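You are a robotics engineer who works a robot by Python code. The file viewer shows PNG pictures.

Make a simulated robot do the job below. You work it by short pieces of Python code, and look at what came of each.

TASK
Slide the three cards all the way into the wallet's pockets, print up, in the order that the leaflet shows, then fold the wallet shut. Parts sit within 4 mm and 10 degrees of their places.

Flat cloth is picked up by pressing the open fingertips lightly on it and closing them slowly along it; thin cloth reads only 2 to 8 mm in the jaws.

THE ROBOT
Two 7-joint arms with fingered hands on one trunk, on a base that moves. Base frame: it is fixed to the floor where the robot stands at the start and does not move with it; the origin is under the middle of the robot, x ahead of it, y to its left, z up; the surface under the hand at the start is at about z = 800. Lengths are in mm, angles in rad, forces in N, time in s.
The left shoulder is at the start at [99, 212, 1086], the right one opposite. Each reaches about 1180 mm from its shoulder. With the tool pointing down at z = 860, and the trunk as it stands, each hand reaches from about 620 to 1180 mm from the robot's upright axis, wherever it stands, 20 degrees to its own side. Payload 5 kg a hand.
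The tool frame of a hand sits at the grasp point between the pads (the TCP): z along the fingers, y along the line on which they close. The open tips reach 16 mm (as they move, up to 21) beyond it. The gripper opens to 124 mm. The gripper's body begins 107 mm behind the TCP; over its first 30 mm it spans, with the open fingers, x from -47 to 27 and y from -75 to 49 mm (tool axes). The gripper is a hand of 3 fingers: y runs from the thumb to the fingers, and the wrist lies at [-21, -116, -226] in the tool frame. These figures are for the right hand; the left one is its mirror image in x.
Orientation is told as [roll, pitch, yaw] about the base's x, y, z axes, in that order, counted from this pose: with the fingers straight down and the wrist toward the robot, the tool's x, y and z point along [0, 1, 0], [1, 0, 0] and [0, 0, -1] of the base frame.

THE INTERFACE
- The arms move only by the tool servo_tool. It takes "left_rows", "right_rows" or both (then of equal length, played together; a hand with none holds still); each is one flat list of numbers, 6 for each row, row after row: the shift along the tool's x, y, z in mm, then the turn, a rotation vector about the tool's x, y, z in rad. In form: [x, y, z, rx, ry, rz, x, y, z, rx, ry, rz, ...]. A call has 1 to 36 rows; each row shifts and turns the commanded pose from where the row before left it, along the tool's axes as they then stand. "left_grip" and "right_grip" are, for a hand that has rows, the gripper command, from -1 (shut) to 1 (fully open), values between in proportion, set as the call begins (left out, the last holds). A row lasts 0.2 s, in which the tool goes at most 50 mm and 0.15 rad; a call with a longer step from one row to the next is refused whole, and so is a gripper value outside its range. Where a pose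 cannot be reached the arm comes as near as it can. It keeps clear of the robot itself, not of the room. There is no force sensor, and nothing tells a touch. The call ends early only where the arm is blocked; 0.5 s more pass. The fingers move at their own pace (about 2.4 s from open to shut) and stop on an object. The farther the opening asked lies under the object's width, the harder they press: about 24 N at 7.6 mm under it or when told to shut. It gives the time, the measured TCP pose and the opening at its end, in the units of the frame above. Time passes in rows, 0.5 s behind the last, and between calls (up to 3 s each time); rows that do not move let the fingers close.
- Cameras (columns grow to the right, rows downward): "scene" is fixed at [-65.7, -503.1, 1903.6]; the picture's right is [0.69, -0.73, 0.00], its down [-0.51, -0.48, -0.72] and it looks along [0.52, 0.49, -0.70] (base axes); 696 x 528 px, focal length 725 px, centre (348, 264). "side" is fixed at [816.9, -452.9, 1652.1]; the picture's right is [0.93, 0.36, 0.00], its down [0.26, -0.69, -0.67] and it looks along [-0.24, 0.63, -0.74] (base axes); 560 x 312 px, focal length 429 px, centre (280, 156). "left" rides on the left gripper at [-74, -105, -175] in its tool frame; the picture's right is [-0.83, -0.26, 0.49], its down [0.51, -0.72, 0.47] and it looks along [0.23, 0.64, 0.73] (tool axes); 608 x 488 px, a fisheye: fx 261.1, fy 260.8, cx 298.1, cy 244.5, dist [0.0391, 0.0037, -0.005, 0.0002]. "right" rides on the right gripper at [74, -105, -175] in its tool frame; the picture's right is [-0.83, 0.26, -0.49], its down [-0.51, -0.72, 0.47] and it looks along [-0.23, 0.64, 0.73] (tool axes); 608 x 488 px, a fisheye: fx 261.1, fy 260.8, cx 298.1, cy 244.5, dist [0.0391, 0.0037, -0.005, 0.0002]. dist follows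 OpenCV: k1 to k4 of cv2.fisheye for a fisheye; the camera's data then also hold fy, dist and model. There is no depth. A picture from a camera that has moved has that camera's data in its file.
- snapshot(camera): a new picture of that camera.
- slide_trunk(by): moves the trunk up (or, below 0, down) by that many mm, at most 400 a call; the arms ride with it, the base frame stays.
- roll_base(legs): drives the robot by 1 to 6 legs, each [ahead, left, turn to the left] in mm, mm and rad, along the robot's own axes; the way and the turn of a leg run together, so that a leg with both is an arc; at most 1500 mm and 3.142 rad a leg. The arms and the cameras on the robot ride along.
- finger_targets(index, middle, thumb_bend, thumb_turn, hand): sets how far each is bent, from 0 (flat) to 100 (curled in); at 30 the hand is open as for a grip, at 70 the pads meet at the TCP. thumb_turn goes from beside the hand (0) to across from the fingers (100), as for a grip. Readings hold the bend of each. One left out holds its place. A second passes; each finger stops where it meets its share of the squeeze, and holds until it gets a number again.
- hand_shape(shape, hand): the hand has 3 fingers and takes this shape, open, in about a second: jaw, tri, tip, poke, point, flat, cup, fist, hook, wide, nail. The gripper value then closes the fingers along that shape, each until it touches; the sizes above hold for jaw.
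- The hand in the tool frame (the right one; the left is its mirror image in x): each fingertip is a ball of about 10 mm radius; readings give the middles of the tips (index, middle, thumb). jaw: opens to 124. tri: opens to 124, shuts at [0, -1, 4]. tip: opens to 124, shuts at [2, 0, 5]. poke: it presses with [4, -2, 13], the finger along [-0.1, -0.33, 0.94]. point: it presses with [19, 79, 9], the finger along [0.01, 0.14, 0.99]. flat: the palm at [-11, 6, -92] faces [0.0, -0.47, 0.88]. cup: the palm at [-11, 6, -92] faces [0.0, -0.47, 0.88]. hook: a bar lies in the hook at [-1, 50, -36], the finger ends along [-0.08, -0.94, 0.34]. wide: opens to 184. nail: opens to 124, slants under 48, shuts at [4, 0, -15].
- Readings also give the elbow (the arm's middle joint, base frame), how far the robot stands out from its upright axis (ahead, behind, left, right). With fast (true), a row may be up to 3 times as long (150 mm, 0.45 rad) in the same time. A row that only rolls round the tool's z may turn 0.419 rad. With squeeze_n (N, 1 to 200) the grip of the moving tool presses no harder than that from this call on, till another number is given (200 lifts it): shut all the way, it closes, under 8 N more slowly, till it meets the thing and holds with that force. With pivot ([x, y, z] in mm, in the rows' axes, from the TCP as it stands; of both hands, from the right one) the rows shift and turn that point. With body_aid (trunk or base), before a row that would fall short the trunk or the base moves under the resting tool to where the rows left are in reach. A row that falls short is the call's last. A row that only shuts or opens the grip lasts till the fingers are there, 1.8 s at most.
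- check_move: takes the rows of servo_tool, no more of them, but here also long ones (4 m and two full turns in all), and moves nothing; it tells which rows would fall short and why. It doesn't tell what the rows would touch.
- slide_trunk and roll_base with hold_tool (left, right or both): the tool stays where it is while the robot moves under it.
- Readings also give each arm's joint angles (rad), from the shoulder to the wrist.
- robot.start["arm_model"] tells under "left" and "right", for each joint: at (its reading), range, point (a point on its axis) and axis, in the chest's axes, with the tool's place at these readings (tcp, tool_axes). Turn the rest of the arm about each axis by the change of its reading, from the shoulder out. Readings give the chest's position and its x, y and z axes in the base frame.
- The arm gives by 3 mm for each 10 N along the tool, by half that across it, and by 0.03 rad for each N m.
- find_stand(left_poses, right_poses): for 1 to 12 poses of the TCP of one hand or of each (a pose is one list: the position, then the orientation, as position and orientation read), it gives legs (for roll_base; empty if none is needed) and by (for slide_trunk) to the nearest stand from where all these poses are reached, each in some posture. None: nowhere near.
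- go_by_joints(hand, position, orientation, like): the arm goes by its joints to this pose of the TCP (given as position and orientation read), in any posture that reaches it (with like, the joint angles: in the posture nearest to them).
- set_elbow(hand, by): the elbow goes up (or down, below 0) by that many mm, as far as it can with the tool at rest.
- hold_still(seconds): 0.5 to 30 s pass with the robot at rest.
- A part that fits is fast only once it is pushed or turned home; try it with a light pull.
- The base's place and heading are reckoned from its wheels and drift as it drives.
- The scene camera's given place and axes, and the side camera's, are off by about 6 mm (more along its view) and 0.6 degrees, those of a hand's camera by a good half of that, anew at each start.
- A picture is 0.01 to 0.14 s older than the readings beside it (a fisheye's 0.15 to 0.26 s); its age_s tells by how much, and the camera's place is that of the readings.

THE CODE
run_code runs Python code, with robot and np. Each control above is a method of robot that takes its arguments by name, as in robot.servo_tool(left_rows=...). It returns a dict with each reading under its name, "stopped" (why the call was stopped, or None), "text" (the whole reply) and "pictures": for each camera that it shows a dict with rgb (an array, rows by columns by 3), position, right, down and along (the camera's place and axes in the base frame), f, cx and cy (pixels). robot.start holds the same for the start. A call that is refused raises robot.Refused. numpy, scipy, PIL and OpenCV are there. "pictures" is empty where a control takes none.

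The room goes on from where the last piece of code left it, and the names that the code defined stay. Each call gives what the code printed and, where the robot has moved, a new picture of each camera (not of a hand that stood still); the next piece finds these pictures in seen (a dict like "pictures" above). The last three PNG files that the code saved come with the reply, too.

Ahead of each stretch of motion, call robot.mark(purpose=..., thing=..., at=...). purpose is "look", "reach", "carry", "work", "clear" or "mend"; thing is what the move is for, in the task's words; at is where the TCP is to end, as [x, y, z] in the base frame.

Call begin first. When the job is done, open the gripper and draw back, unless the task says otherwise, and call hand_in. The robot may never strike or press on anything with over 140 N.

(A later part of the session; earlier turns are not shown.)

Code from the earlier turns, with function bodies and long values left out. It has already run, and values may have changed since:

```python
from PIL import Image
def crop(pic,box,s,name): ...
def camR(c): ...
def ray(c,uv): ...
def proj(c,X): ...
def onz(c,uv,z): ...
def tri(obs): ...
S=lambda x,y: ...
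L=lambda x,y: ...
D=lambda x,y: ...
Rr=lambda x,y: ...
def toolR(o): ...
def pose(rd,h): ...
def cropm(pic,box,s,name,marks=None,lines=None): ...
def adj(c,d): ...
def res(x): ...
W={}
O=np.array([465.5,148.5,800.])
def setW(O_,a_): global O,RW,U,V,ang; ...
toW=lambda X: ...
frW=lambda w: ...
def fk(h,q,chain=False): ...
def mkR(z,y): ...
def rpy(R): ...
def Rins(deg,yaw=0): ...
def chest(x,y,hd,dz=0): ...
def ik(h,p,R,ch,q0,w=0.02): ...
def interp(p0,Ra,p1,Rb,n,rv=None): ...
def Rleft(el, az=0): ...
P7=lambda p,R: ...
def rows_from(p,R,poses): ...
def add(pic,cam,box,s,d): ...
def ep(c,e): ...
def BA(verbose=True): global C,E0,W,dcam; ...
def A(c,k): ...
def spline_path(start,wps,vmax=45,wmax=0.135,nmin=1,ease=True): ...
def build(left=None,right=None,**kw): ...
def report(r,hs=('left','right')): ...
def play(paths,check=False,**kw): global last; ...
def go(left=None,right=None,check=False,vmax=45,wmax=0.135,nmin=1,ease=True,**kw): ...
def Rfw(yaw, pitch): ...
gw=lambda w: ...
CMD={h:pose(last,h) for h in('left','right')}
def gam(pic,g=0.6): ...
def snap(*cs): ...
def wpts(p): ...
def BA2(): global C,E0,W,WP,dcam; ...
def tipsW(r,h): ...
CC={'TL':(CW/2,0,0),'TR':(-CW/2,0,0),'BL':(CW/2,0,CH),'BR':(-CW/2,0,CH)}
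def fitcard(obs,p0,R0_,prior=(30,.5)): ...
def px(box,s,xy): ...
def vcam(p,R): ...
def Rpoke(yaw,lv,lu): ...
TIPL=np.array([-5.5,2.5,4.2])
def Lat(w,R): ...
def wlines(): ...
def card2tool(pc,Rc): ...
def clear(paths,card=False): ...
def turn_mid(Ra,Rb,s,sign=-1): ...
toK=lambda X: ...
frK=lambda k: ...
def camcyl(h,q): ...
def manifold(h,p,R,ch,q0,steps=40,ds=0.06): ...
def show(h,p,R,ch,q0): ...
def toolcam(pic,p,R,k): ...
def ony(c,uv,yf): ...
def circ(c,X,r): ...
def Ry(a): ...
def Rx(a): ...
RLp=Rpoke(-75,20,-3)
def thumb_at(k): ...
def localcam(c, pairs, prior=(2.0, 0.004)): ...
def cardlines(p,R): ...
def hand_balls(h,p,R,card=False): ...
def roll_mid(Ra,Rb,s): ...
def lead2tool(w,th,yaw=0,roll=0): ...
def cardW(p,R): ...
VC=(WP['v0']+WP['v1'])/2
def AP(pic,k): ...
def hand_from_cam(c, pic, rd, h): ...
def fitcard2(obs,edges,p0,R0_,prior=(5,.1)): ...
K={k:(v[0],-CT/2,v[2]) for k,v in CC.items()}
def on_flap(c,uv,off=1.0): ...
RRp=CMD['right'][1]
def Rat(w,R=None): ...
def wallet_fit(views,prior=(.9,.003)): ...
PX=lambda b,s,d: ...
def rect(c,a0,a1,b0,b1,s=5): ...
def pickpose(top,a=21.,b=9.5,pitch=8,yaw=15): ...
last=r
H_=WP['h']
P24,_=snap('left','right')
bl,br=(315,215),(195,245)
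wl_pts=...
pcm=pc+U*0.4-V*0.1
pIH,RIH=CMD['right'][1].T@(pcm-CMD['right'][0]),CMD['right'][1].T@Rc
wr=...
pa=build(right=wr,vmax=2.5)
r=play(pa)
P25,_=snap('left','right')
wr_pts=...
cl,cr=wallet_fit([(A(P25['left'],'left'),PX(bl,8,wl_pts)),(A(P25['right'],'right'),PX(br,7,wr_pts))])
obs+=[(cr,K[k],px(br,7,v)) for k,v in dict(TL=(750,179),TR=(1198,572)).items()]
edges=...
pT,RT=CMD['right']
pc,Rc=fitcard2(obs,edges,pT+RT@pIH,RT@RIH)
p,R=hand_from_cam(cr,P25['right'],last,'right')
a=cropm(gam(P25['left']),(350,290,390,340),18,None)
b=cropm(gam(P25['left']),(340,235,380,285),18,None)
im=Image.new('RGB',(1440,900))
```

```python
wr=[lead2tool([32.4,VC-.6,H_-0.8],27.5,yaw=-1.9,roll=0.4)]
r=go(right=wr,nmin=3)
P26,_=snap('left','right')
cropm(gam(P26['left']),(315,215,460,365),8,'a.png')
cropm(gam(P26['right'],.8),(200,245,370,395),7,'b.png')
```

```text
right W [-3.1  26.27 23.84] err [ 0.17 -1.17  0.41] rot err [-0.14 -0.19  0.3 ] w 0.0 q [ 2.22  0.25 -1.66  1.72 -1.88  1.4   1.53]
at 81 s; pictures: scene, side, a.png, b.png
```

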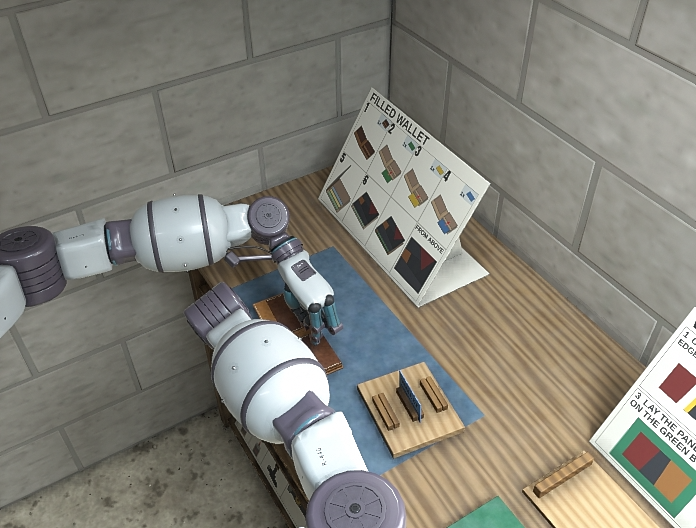

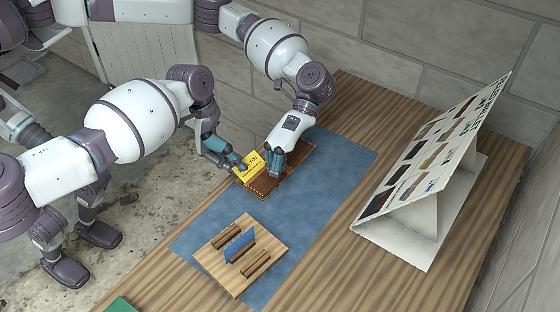

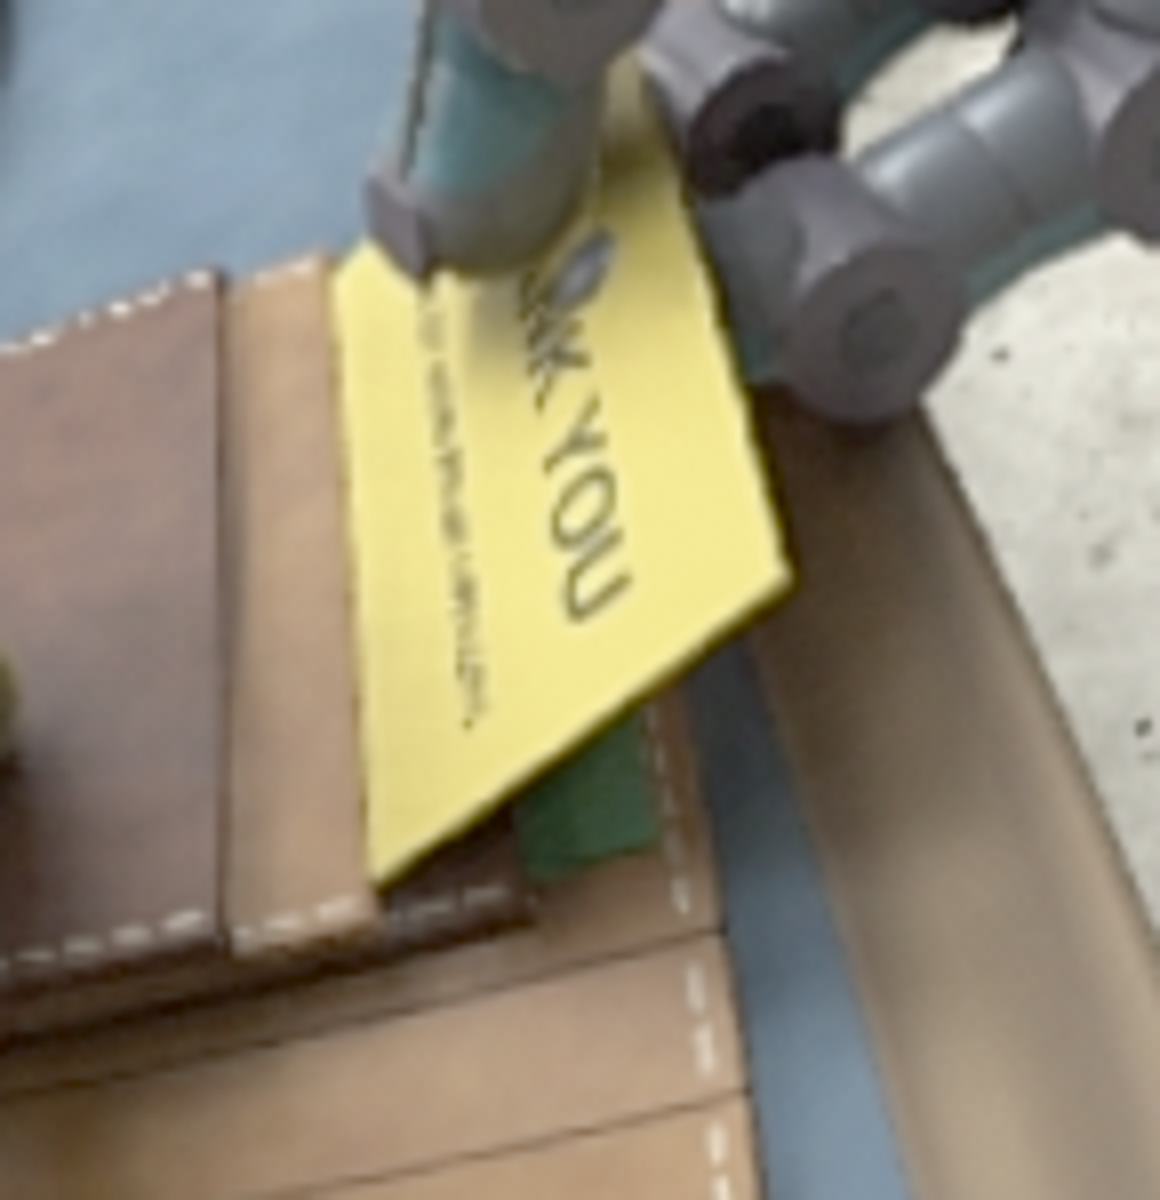

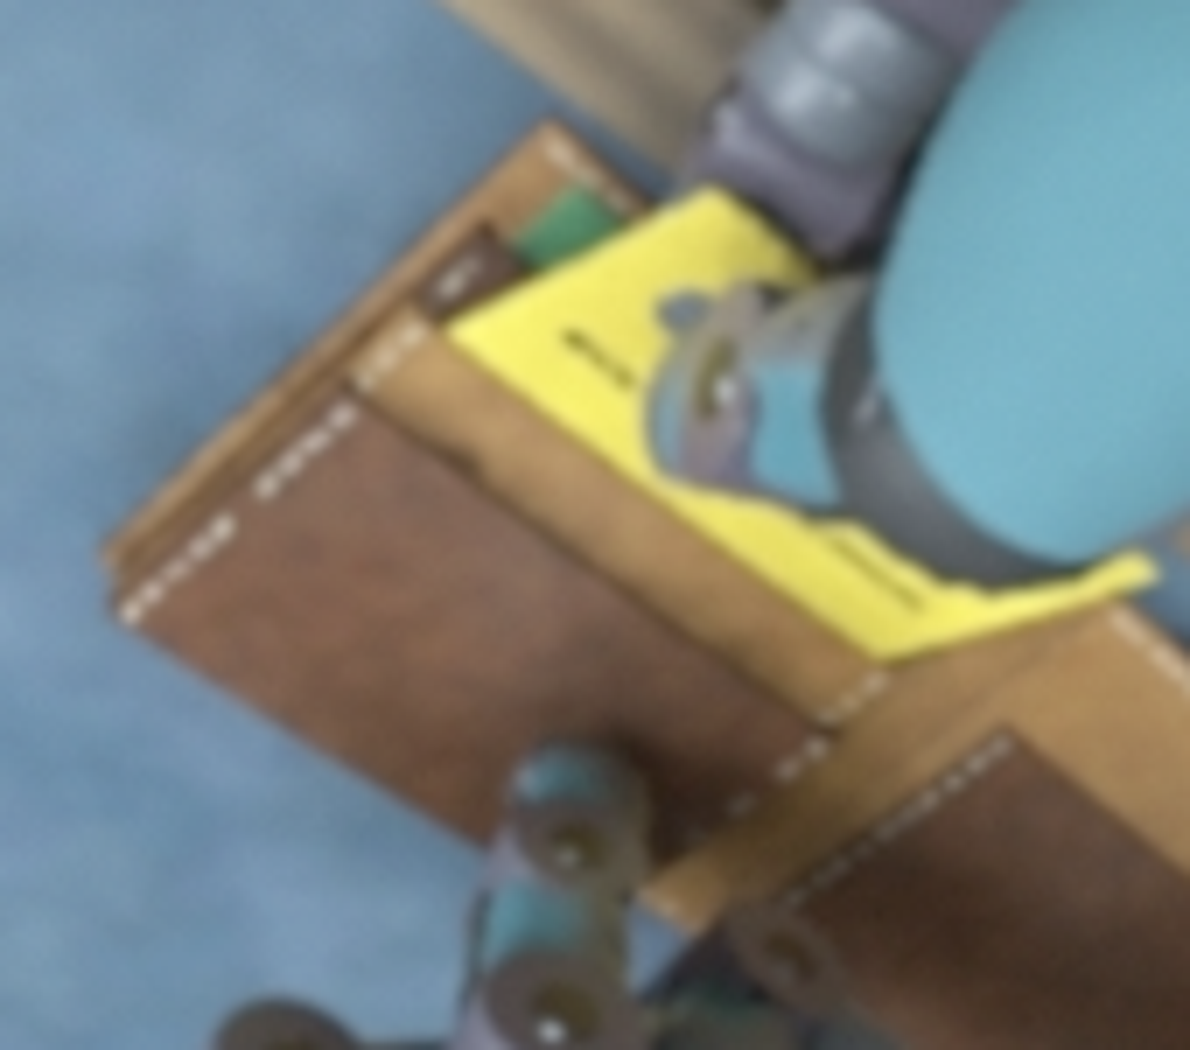

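```python
br=(200,245)
wr_pts={'base near R':(550,116),'base far R':(98,553),'top pocket far R':(113,618),'top pocket near R':(350,391),'mid pocket near R':(418,311),'low pocket near R':(489,234),'top pocket near L':(833,741),'mid pocket near L':(893,675),'flap pocket':(1014,726)}
cl,cr=wallet_fit([(A(P26['left'],'left'),PX(bl,8,wl_pts)),(A(P26['right'],'right'),PX(br,7,wr_pts))])
obs=[(cl,K['TR'],px(bl,8,(795,575))),(cr,K['TL'],px(br,7,(711,184))),(cr,K['TR'],px(br,7,(1165,573)))]
edges=[(cl,K['TL'],K['BL'],px(bl,8,(335,268))),(cl,K['TR'],K['BR'],px(bl,8,(376,882))),(cl,K['TR'],K['TL'],px(bl,8,(680,180))),(cr,K['TL'],K['BL'],px(br,7,(440,325))),(cr,K['TR'],K['BR'],px(br,7,(885,661)))]
pT,RT=CMD['right']; pc,Rc=fitcard2(obs,edges,pT+RT@pIH,RT@RIH)
w0=toW(CMD['left'][0]+CMD['left'][1]@TIPL); print(w0)
wl=[Lat([w0[0],w0[1],26],RLp),Lat([55,54,32],RLp),Lat([24,54,34],RLp),Lat([16.5,54,29],RLp),Lat([16.3,54,22.8],RLp)]
pa=build(left=wl,vmax=10); clear(pa)
robot.mark(purpose='work',thing='the yellow card',at=[float(v) for v in wl[-1][0]])
r=play(pa); print('left tip',toW(tipsW(r,'left')[0]))
P27,_=snap('left','right')
cropm(gam(P27['left']),(215,225,395,400),7,'a.png')
cropm(gam(P27['right'],.8),(200,245,370,395),7,'b.png')
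```

```text
wallet moved [-0.14  0.15  0.  ] -0.04 rms 0.88
res px [ 0.  -0.1  0.1  0.2 -0.7 -0.2  0.6 -0.3 -0.1  1.2 -0.3]
{'TL': array([-16.2 ,   8.23,  28.28]), 'TR': array([-16.21,  93.83,  28.75]), 'BL': array([31.83,  8.37,  3.61]), 'BR': array([31.83, 93.97,  4.07])} slope 27.2
[72.16 52.93 19.6 ]
hand-hand, left low, right low, over cards [(61, 10, -2, None), (60, 16, -2, None), (53, 19, -2, None), (45, 20, -2, None), (37, 21, -2, None), (30, 22, -2, None), (23, 22, -2, None), (17, 19, -2, None), (16, 14, -2, None), (15, 11, -2, None)]
left W [21.63 61.79 24.94] err [ 0.74  2.79 -0.7 ] rot err [ 0.14 -0.21 -0.16] w 0.0 q [ 1.97  0.84 -1.39  1.4   2.35 -1.12 -1.23]
left tip [16.56 57.93 21.85]
at 84 s; pictures: scene, left, side, a.png, b.png
```

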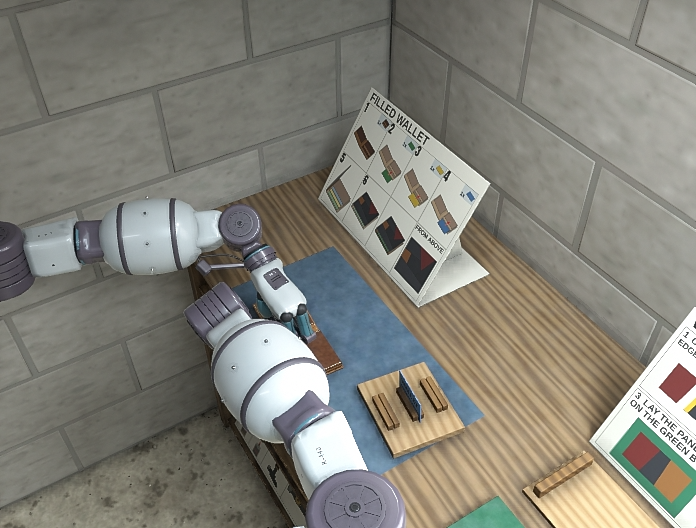

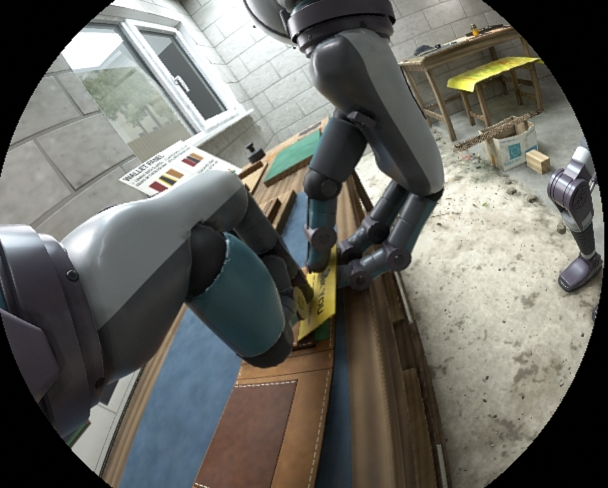

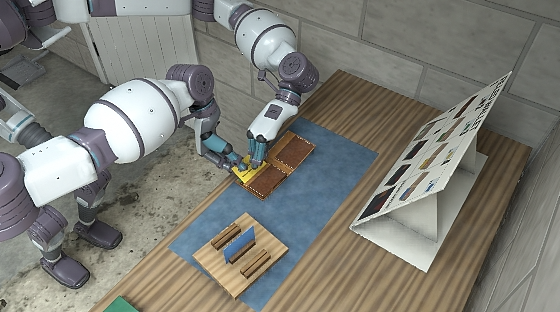

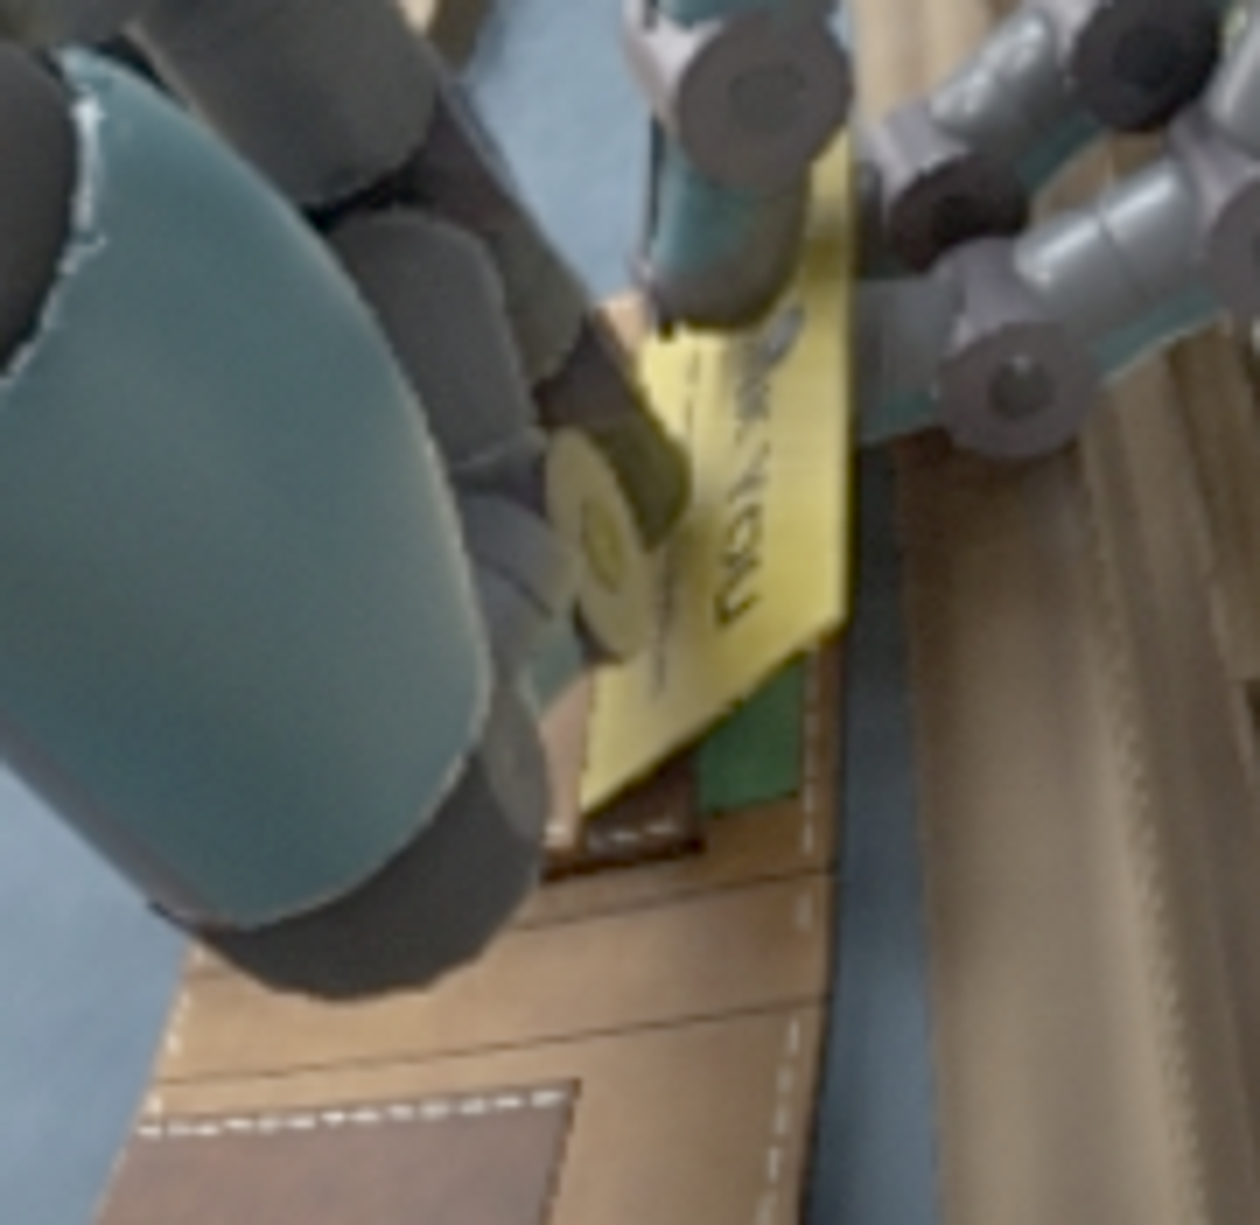

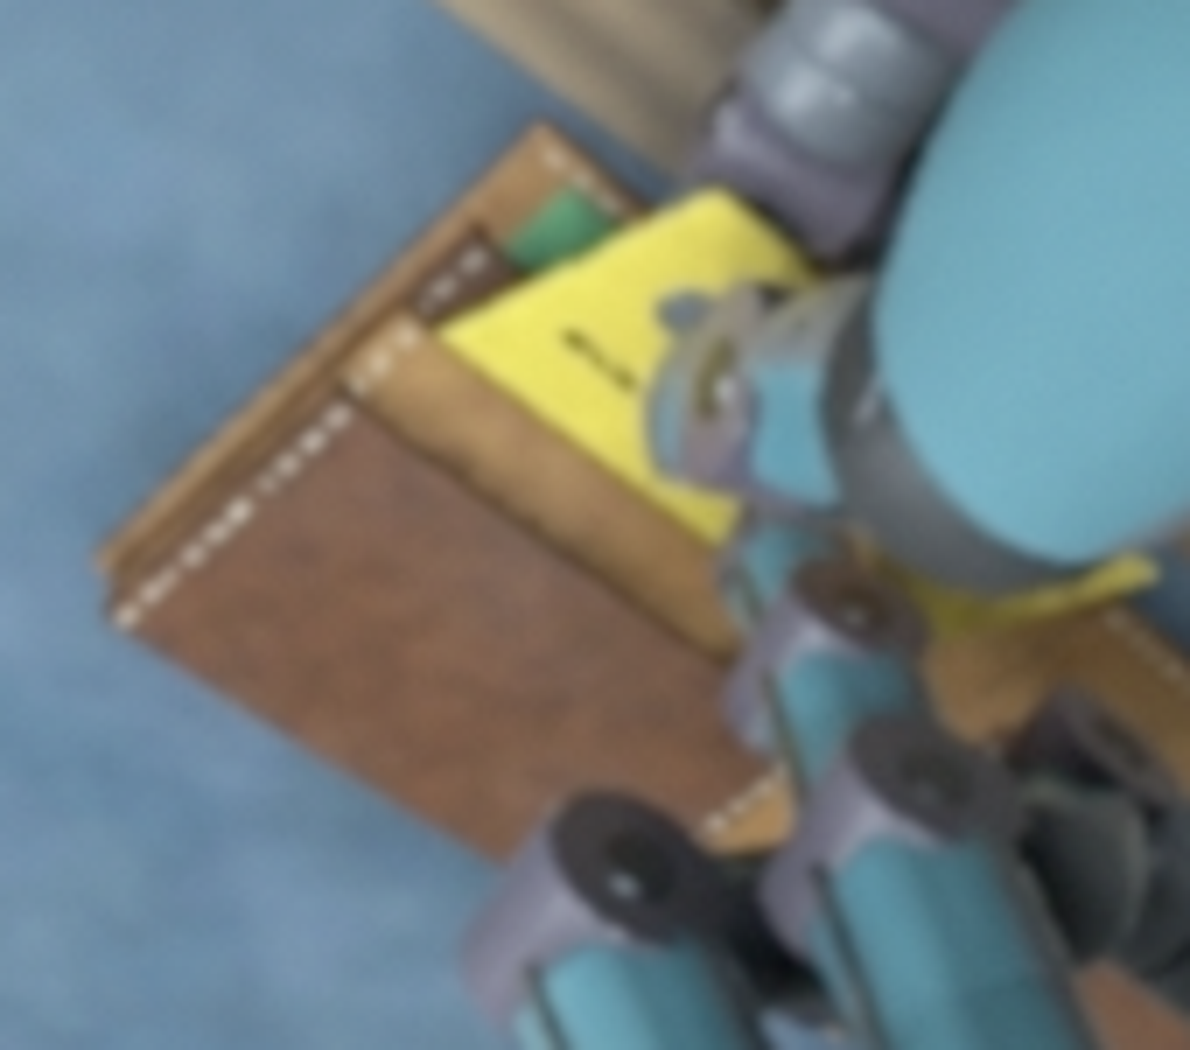

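```python
import inspect
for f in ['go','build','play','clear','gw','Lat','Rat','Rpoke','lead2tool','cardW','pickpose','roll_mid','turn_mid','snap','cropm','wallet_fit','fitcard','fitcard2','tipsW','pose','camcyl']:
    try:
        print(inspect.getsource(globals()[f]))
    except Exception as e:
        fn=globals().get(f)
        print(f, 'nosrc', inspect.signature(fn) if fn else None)
print(CMD)
print({k:v for k,v in last.items() if k not in ('pictures','text')})
```

```text
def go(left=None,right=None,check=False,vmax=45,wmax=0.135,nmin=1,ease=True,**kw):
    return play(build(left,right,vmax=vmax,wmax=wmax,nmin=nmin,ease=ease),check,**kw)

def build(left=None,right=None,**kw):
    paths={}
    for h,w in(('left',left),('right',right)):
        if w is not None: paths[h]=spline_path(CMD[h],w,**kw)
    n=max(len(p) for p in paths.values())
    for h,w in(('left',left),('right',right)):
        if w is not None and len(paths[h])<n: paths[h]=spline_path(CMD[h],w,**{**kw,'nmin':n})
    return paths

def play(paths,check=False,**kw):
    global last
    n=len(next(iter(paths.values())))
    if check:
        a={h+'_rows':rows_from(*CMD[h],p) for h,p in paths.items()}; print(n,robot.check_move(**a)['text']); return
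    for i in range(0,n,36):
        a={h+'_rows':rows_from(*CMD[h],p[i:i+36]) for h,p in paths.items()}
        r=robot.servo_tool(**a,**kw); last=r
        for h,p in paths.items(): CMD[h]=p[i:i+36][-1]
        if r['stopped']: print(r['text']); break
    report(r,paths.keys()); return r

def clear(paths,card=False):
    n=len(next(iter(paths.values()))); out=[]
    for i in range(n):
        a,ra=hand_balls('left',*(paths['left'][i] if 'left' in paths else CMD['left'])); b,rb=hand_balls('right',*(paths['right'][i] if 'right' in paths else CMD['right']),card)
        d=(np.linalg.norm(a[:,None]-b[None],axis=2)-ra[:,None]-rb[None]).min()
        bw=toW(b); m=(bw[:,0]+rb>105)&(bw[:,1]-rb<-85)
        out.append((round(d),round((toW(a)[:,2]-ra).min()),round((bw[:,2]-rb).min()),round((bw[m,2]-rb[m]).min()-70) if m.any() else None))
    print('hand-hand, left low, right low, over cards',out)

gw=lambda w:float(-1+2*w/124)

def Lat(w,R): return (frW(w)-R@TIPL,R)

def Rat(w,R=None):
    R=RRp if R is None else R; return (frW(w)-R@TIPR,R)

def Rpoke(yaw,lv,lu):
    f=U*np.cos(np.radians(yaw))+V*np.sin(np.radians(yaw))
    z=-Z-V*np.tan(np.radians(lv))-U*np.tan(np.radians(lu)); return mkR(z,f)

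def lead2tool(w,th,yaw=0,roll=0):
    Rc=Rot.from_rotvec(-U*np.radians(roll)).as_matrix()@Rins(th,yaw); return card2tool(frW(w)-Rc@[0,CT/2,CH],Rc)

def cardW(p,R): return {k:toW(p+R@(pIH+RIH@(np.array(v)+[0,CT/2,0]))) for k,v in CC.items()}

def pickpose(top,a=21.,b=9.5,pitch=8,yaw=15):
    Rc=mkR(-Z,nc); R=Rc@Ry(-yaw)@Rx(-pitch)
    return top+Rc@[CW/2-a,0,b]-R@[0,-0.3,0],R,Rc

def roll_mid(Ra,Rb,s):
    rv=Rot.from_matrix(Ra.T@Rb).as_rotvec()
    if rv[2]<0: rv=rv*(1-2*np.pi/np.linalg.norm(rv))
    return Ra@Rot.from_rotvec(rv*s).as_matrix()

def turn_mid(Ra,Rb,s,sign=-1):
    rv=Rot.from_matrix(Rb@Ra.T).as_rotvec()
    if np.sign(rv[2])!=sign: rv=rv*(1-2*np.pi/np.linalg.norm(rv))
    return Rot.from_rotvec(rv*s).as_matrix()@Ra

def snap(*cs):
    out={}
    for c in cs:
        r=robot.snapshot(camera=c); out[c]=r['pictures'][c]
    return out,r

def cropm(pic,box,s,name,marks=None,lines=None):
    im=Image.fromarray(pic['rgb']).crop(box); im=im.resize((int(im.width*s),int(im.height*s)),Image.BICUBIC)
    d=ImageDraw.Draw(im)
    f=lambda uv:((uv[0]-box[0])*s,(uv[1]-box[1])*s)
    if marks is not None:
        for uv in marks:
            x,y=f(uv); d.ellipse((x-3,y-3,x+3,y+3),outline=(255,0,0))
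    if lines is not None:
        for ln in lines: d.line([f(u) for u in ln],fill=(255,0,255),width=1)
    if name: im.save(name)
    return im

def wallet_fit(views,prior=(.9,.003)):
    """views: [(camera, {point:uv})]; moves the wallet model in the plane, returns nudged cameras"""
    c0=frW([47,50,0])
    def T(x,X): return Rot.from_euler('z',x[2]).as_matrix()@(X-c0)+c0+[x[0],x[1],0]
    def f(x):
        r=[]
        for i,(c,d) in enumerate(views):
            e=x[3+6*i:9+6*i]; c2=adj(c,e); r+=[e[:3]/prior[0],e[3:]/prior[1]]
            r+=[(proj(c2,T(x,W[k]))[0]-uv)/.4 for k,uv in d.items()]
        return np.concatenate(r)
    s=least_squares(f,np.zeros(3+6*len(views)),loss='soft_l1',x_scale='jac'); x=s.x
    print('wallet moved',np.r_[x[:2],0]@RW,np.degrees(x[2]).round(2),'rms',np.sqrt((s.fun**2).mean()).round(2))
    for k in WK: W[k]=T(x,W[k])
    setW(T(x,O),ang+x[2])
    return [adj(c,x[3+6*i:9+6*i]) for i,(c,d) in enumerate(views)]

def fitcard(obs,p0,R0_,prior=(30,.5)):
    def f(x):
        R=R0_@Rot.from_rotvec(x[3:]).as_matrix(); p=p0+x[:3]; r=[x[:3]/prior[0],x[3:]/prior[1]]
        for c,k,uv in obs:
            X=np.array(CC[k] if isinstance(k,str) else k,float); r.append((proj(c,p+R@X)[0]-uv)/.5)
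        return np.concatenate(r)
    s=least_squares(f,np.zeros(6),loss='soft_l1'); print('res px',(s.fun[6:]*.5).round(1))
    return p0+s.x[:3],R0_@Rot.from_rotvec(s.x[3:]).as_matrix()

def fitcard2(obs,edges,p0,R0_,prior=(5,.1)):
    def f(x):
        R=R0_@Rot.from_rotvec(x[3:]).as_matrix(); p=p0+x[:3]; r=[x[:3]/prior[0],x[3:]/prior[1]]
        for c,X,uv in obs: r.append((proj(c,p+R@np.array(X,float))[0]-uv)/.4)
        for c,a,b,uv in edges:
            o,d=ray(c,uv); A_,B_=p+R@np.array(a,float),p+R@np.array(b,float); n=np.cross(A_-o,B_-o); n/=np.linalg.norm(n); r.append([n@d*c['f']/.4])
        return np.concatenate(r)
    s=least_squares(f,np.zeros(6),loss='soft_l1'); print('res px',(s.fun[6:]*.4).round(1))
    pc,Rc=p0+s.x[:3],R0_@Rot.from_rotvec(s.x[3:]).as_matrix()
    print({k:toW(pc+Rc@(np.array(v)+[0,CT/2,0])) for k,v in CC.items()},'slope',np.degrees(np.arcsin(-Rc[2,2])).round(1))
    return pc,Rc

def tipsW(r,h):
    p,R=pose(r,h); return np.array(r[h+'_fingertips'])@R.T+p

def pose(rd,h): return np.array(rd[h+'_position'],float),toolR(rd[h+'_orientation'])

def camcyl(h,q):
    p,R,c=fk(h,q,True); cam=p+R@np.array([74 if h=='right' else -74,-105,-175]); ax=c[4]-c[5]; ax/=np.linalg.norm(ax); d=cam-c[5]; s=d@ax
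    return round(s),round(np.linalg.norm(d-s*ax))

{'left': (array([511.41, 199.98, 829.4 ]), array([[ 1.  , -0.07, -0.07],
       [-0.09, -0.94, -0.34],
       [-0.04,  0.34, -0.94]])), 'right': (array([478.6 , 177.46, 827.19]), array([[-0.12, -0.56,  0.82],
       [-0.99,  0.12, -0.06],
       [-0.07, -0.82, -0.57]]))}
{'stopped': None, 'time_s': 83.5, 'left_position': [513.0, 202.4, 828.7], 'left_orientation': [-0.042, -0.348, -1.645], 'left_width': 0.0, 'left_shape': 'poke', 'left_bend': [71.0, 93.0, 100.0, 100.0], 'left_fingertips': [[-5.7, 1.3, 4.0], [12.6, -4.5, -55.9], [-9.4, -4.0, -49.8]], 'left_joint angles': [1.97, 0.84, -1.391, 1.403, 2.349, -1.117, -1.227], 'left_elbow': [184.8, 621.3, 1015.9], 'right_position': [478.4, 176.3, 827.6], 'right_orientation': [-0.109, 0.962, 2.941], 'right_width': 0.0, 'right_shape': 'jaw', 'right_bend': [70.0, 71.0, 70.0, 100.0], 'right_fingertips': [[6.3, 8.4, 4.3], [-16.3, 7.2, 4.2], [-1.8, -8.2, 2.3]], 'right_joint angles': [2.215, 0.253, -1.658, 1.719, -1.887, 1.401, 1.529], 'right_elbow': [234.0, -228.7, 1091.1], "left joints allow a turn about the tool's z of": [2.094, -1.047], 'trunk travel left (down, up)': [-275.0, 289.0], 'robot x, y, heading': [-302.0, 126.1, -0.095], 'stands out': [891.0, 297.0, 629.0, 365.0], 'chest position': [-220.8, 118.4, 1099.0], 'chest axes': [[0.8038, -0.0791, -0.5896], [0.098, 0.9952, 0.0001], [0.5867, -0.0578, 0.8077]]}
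at 84 s; pictures: none, as the robot has not moved
```

```python
P,r=snap('left','right','side','scene')
cropm(P['left'],(260,160,520,420),4,'a.png'); cropm(P['right'],(150,200,410,440),4,'b.png'); cropm(P['side'],(60,20,340,200),4,'c.png')
print(toW(CMD['right'][0]), toW(tipsW(r,'right')), toW(tipsW(r,'left'))[0])
print(cardW(*CMD['right']))
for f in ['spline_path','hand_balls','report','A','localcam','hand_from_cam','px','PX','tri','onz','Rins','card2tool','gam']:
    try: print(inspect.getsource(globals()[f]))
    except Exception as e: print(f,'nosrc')
print(W.keys(),CC)
```

```text
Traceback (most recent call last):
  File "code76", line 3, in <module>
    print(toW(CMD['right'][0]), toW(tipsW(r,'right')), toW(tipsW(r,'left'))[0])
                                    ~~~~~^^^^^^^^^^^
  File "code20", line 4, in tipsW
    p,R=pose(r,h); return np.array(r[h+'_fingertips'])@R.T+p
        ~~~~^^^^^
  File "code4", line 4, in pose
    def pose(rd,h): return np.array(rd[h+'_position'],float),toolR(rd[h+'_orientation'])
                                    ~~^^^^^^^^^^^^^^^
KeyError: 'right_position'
at 84 s; pictures: a.png, b.png, c.png
```

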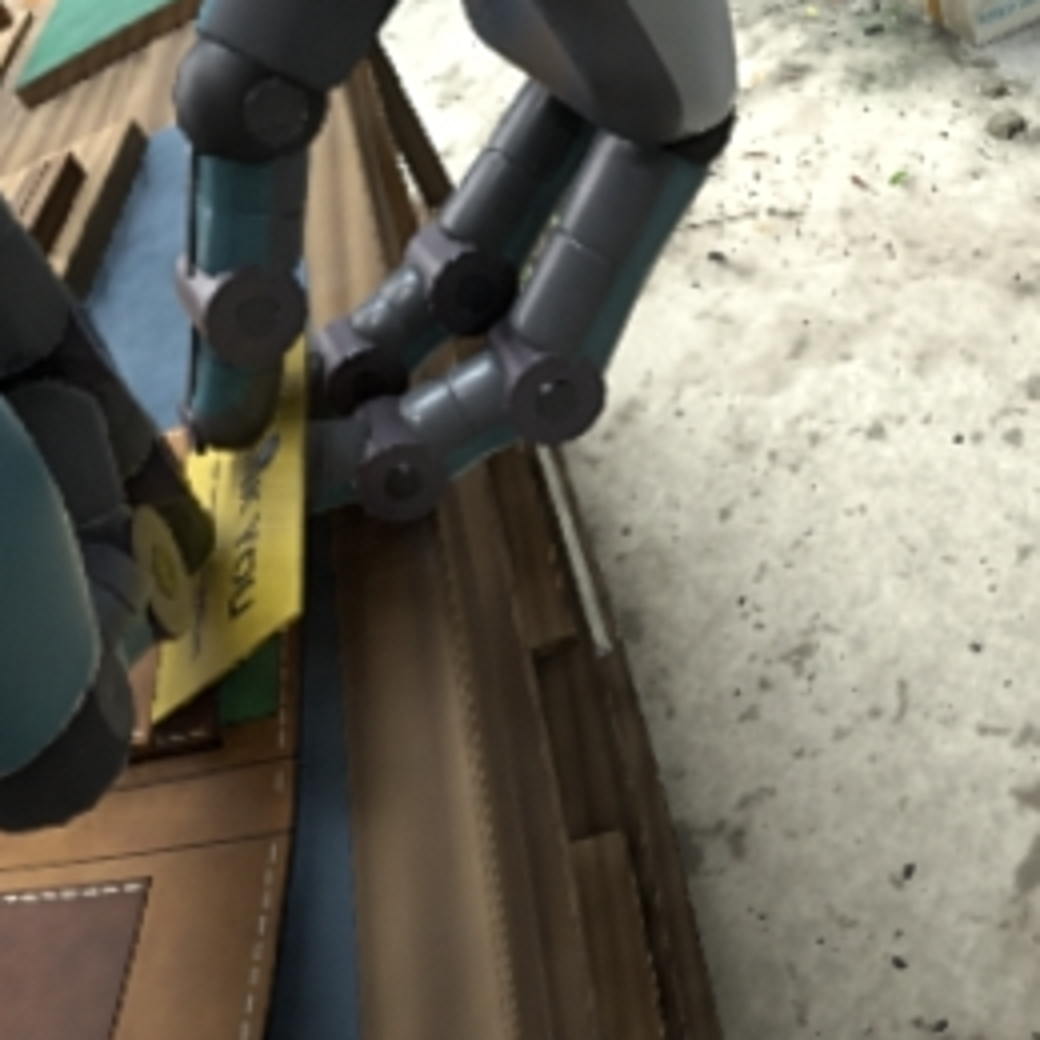

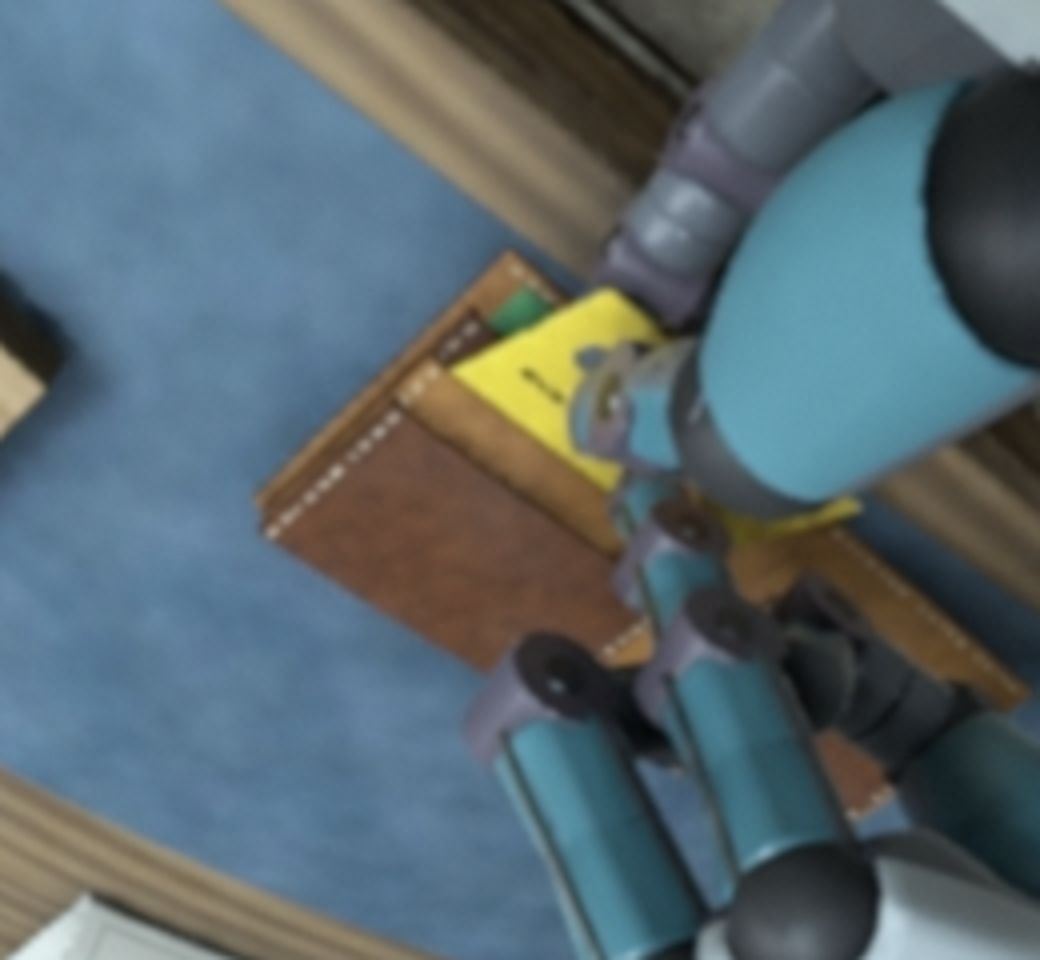

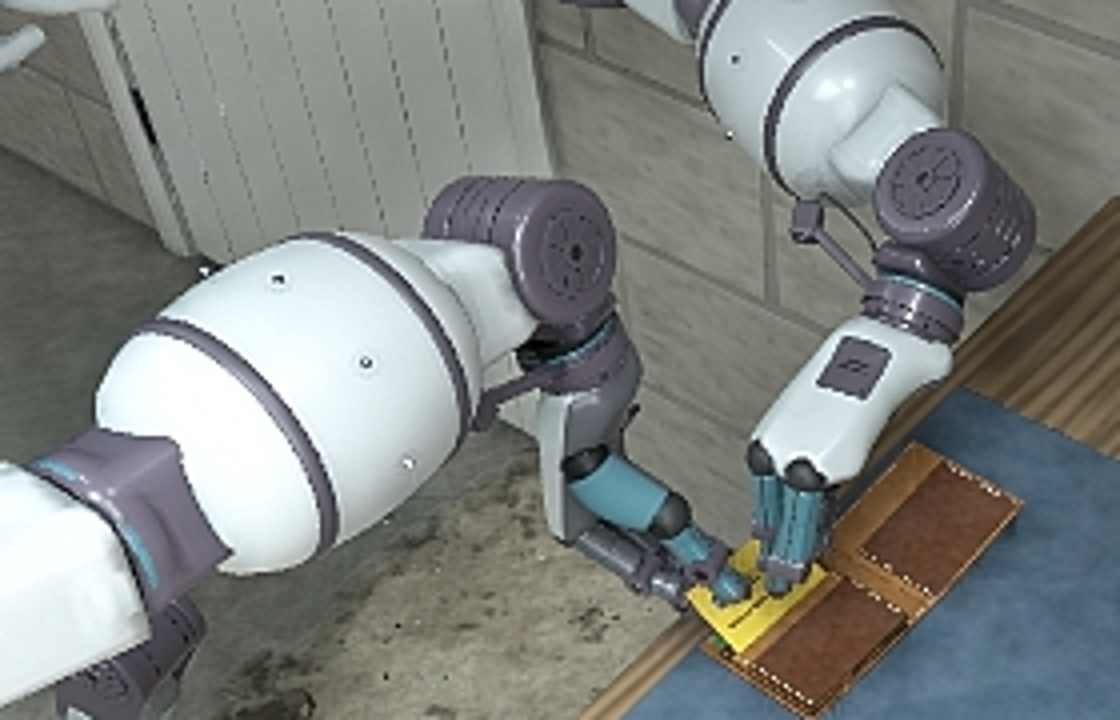

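```python
r=last
print(toW(CMD['right'][0]), toW(tipsW(r,'right')), toW(tipsW(r,'left'))[0])
print(cardW(*CMD['right']))
print({k:toW(v).round(1) for k,v in W.items()},CC)
print(RRp, CMD['right'][1])
```

```text
[-3.11 27.25 23.44] [[-2.97 20.25 14.12]
 [-7.09 42.37 16.56]
 [ 3.17 28.89 29.37]] [16.56 57.93 21.85]
{'TL': array([-16.72,   8.82,  28.29]), 'TR': array([-13.94,  94.38,  27.69]), 'BL': array([31.15,  7.09,  3.37]), 'BR': array([33.93, 92.65,  2.77])}
{'flap near': array([ -0. , 220.7,  23.1]), 'flap far': array([ 95. , 220.7,  23.1]), 'base near R': array([0., 0., 0.]), 'base far R': array([95.,  0.,  0.]), 'top pocket far R': array([92.6,  3.4, 11.6]), 'top pocket far L': array([92.6, 97.8, 11.6]), 'top pocket near L': array([41.2, 97.8, 11.6]), 'top pocket near R': array([41.2,  3.4, 11.6]), 'low pocket near L': array([15.9, 97.8,  3.9]), 'low pocket near R': array([15.9,  3.4,  3.9]), 'hinge1 near': array([ -0. , 103.6,   0. ]), 'hinge2 near': array([ -0. , 119.2,   0. ]), 'mat near L': array([-23.6, 305.8,  -4. ]), 'mat far L': array([232.6, 319.3,  -2.6]), 'rack nearL': array([ 93.9, -59.9,  14.4]), 'rack farL': array([233.2, -73.2,  14.5]), 'rack farR': array([ 218.9, -230.1,   11.4]), 'rack nearR': array([  79.4, -219. ,   13.8]), 'yel TL': array([111.6, -99.1,  69.4]), 'yel TR': array([ 103.1, -183.9,   68.8]), 'yel BR': array([ 104.8, -182.7,   17.5]), 'blu TL': array([ 158.8, -103.2,   69.6]), 'blu TR': array([ 150.8, -188. ,   68.9]), 'blu BR': array([ 152.3, -188. ,   17.3]), 'grn TL': array([ 206.9, -107.7,   68.4]), 'grn TR': array([ 198.3, -192.9,   68.5]), 'grn BR': array([ 200.7, -192.1,   17.1]), 'leaf BR': array([303.1,  65. ,   1.5]), 'leaf TR': array([454.3,  75.5, 261.1]), 'leaf TL': array([429.1, 495.1, 261.5]), 'leaf BL': array([277.5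, 488.4,   1.4]), 'leaf back': array([494. ,  79.8,  -2.3]), 'table corner': array([-66.2, 571.3,  -3. ]), 'blu BL': array([ 160.1, -104.1,   16.1]), 'grn BL': array([ 208.7, -108.5,   16. ]), 'yel BL': array([112.4, -99.2,  16.1]), 'sp R out': array([15.9,  3.4,  0. ]), 'sp R in': array([15.9,  5.3,  0. ]), 'sp L out': array([15.9, 97.8,  0. ]), 'sp L in': array([15.9, 96. ,  0. ]), 'mid pocket near R': array([28.6,  3.4,  7.7]), 'mid pocket near L': array([28.6, 97.8,  7.7]), 'flap pocket': array([ 27.5, 125.2,   2.4]), 'hinge1 far': array([ 95. , 103.6,   0. ]), 'hinge2 far': array([ 95. , 119.2,   0. ])} {'TL': (42.8, 0, 0), 'TR': (-42.8, 0, 0), 'BL': (42.8, 0, 54.0), 'BR': (-42.8, 0, 54.0)}
[[-0.1  -0.49  0.87]
 [-0.99  0.12 -0.04]
 [-0.08 -0.87 -0.49]] [[-0.12 -0.56  0.82]
 [-0.99  0.12 -0.06]
 [-0.07 -0.82 -0.57]]
at 84 s; pictures: none, as the robot has not moved
```

```python
pr0,Rr0=CMD['right']; up=-Rr0[:,1]
ss=[0,0,3,8,13,18,23,28,32,35,38,38,38,38]
zl=[22,21.5,21.1,20.6,20.0,19.4,18.3,16.6,14.6,14.1,14.1,14.1,14.1,14.1]
ul=[16.3]*10+[17.3,18.5,19.7,20.6]
pa={'right':[(pr0+up*(1.2 if i==0 else 2.0)-U*s,Rr0) for i,s in enumerate(ss)],
    'left':[Lat([u,54,z],RLp) for u,z in zip(ul,zl)]}
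clear(pa)
robot.mark(purpose='clear',thing='yellow card',at=pa['right'][-1][0].tolist())
r=play(pa,right_grip=gw(5))
P28,_=snap('left','right','side')
cropm(P28['left'],(260,160,520,420),4,'a.png'); cropm(P28['right'],(150,200,410,440),4,'b.png'); cropm(P28['side'],(170,100,330,210),6,'c.png')
```

```text
hand-hand, left low, right low, over cards [(15, 10, -1, None), (15, 10, 0, None), (16, 9, 0, None), (20, 9, 0, None), (23, 8, 0, None), (27, 8, 0, None), (31, 6, 0, None), (36, 5, 0, None), (39, 3, 0, None), (42, 2, 0, None), (45, 2, 0, None), (46, 2, 0, None), (48, 2, 0, None), (48, 2, 0, None)]
right W [-41.33  27.41  25.34] err [-1.36  0.03  0.27] rot err [-0.21 -0.2   0.21] w 3.2 q [ 2.21  0.25 -1.66  1.8  -1.9   1.43  1.61]
left W [25.58 62.9  17.14] err [0.39 3.9  0.2 ] rot err [ 0.11 -0.1  -0.14] w 0.0 q [ 1.96  0.83 -1.39  1.39  2.34 -1.12 -1.24]
at 86 s; pictures: scene, right, left, side, a.png, b.png, c.png
```

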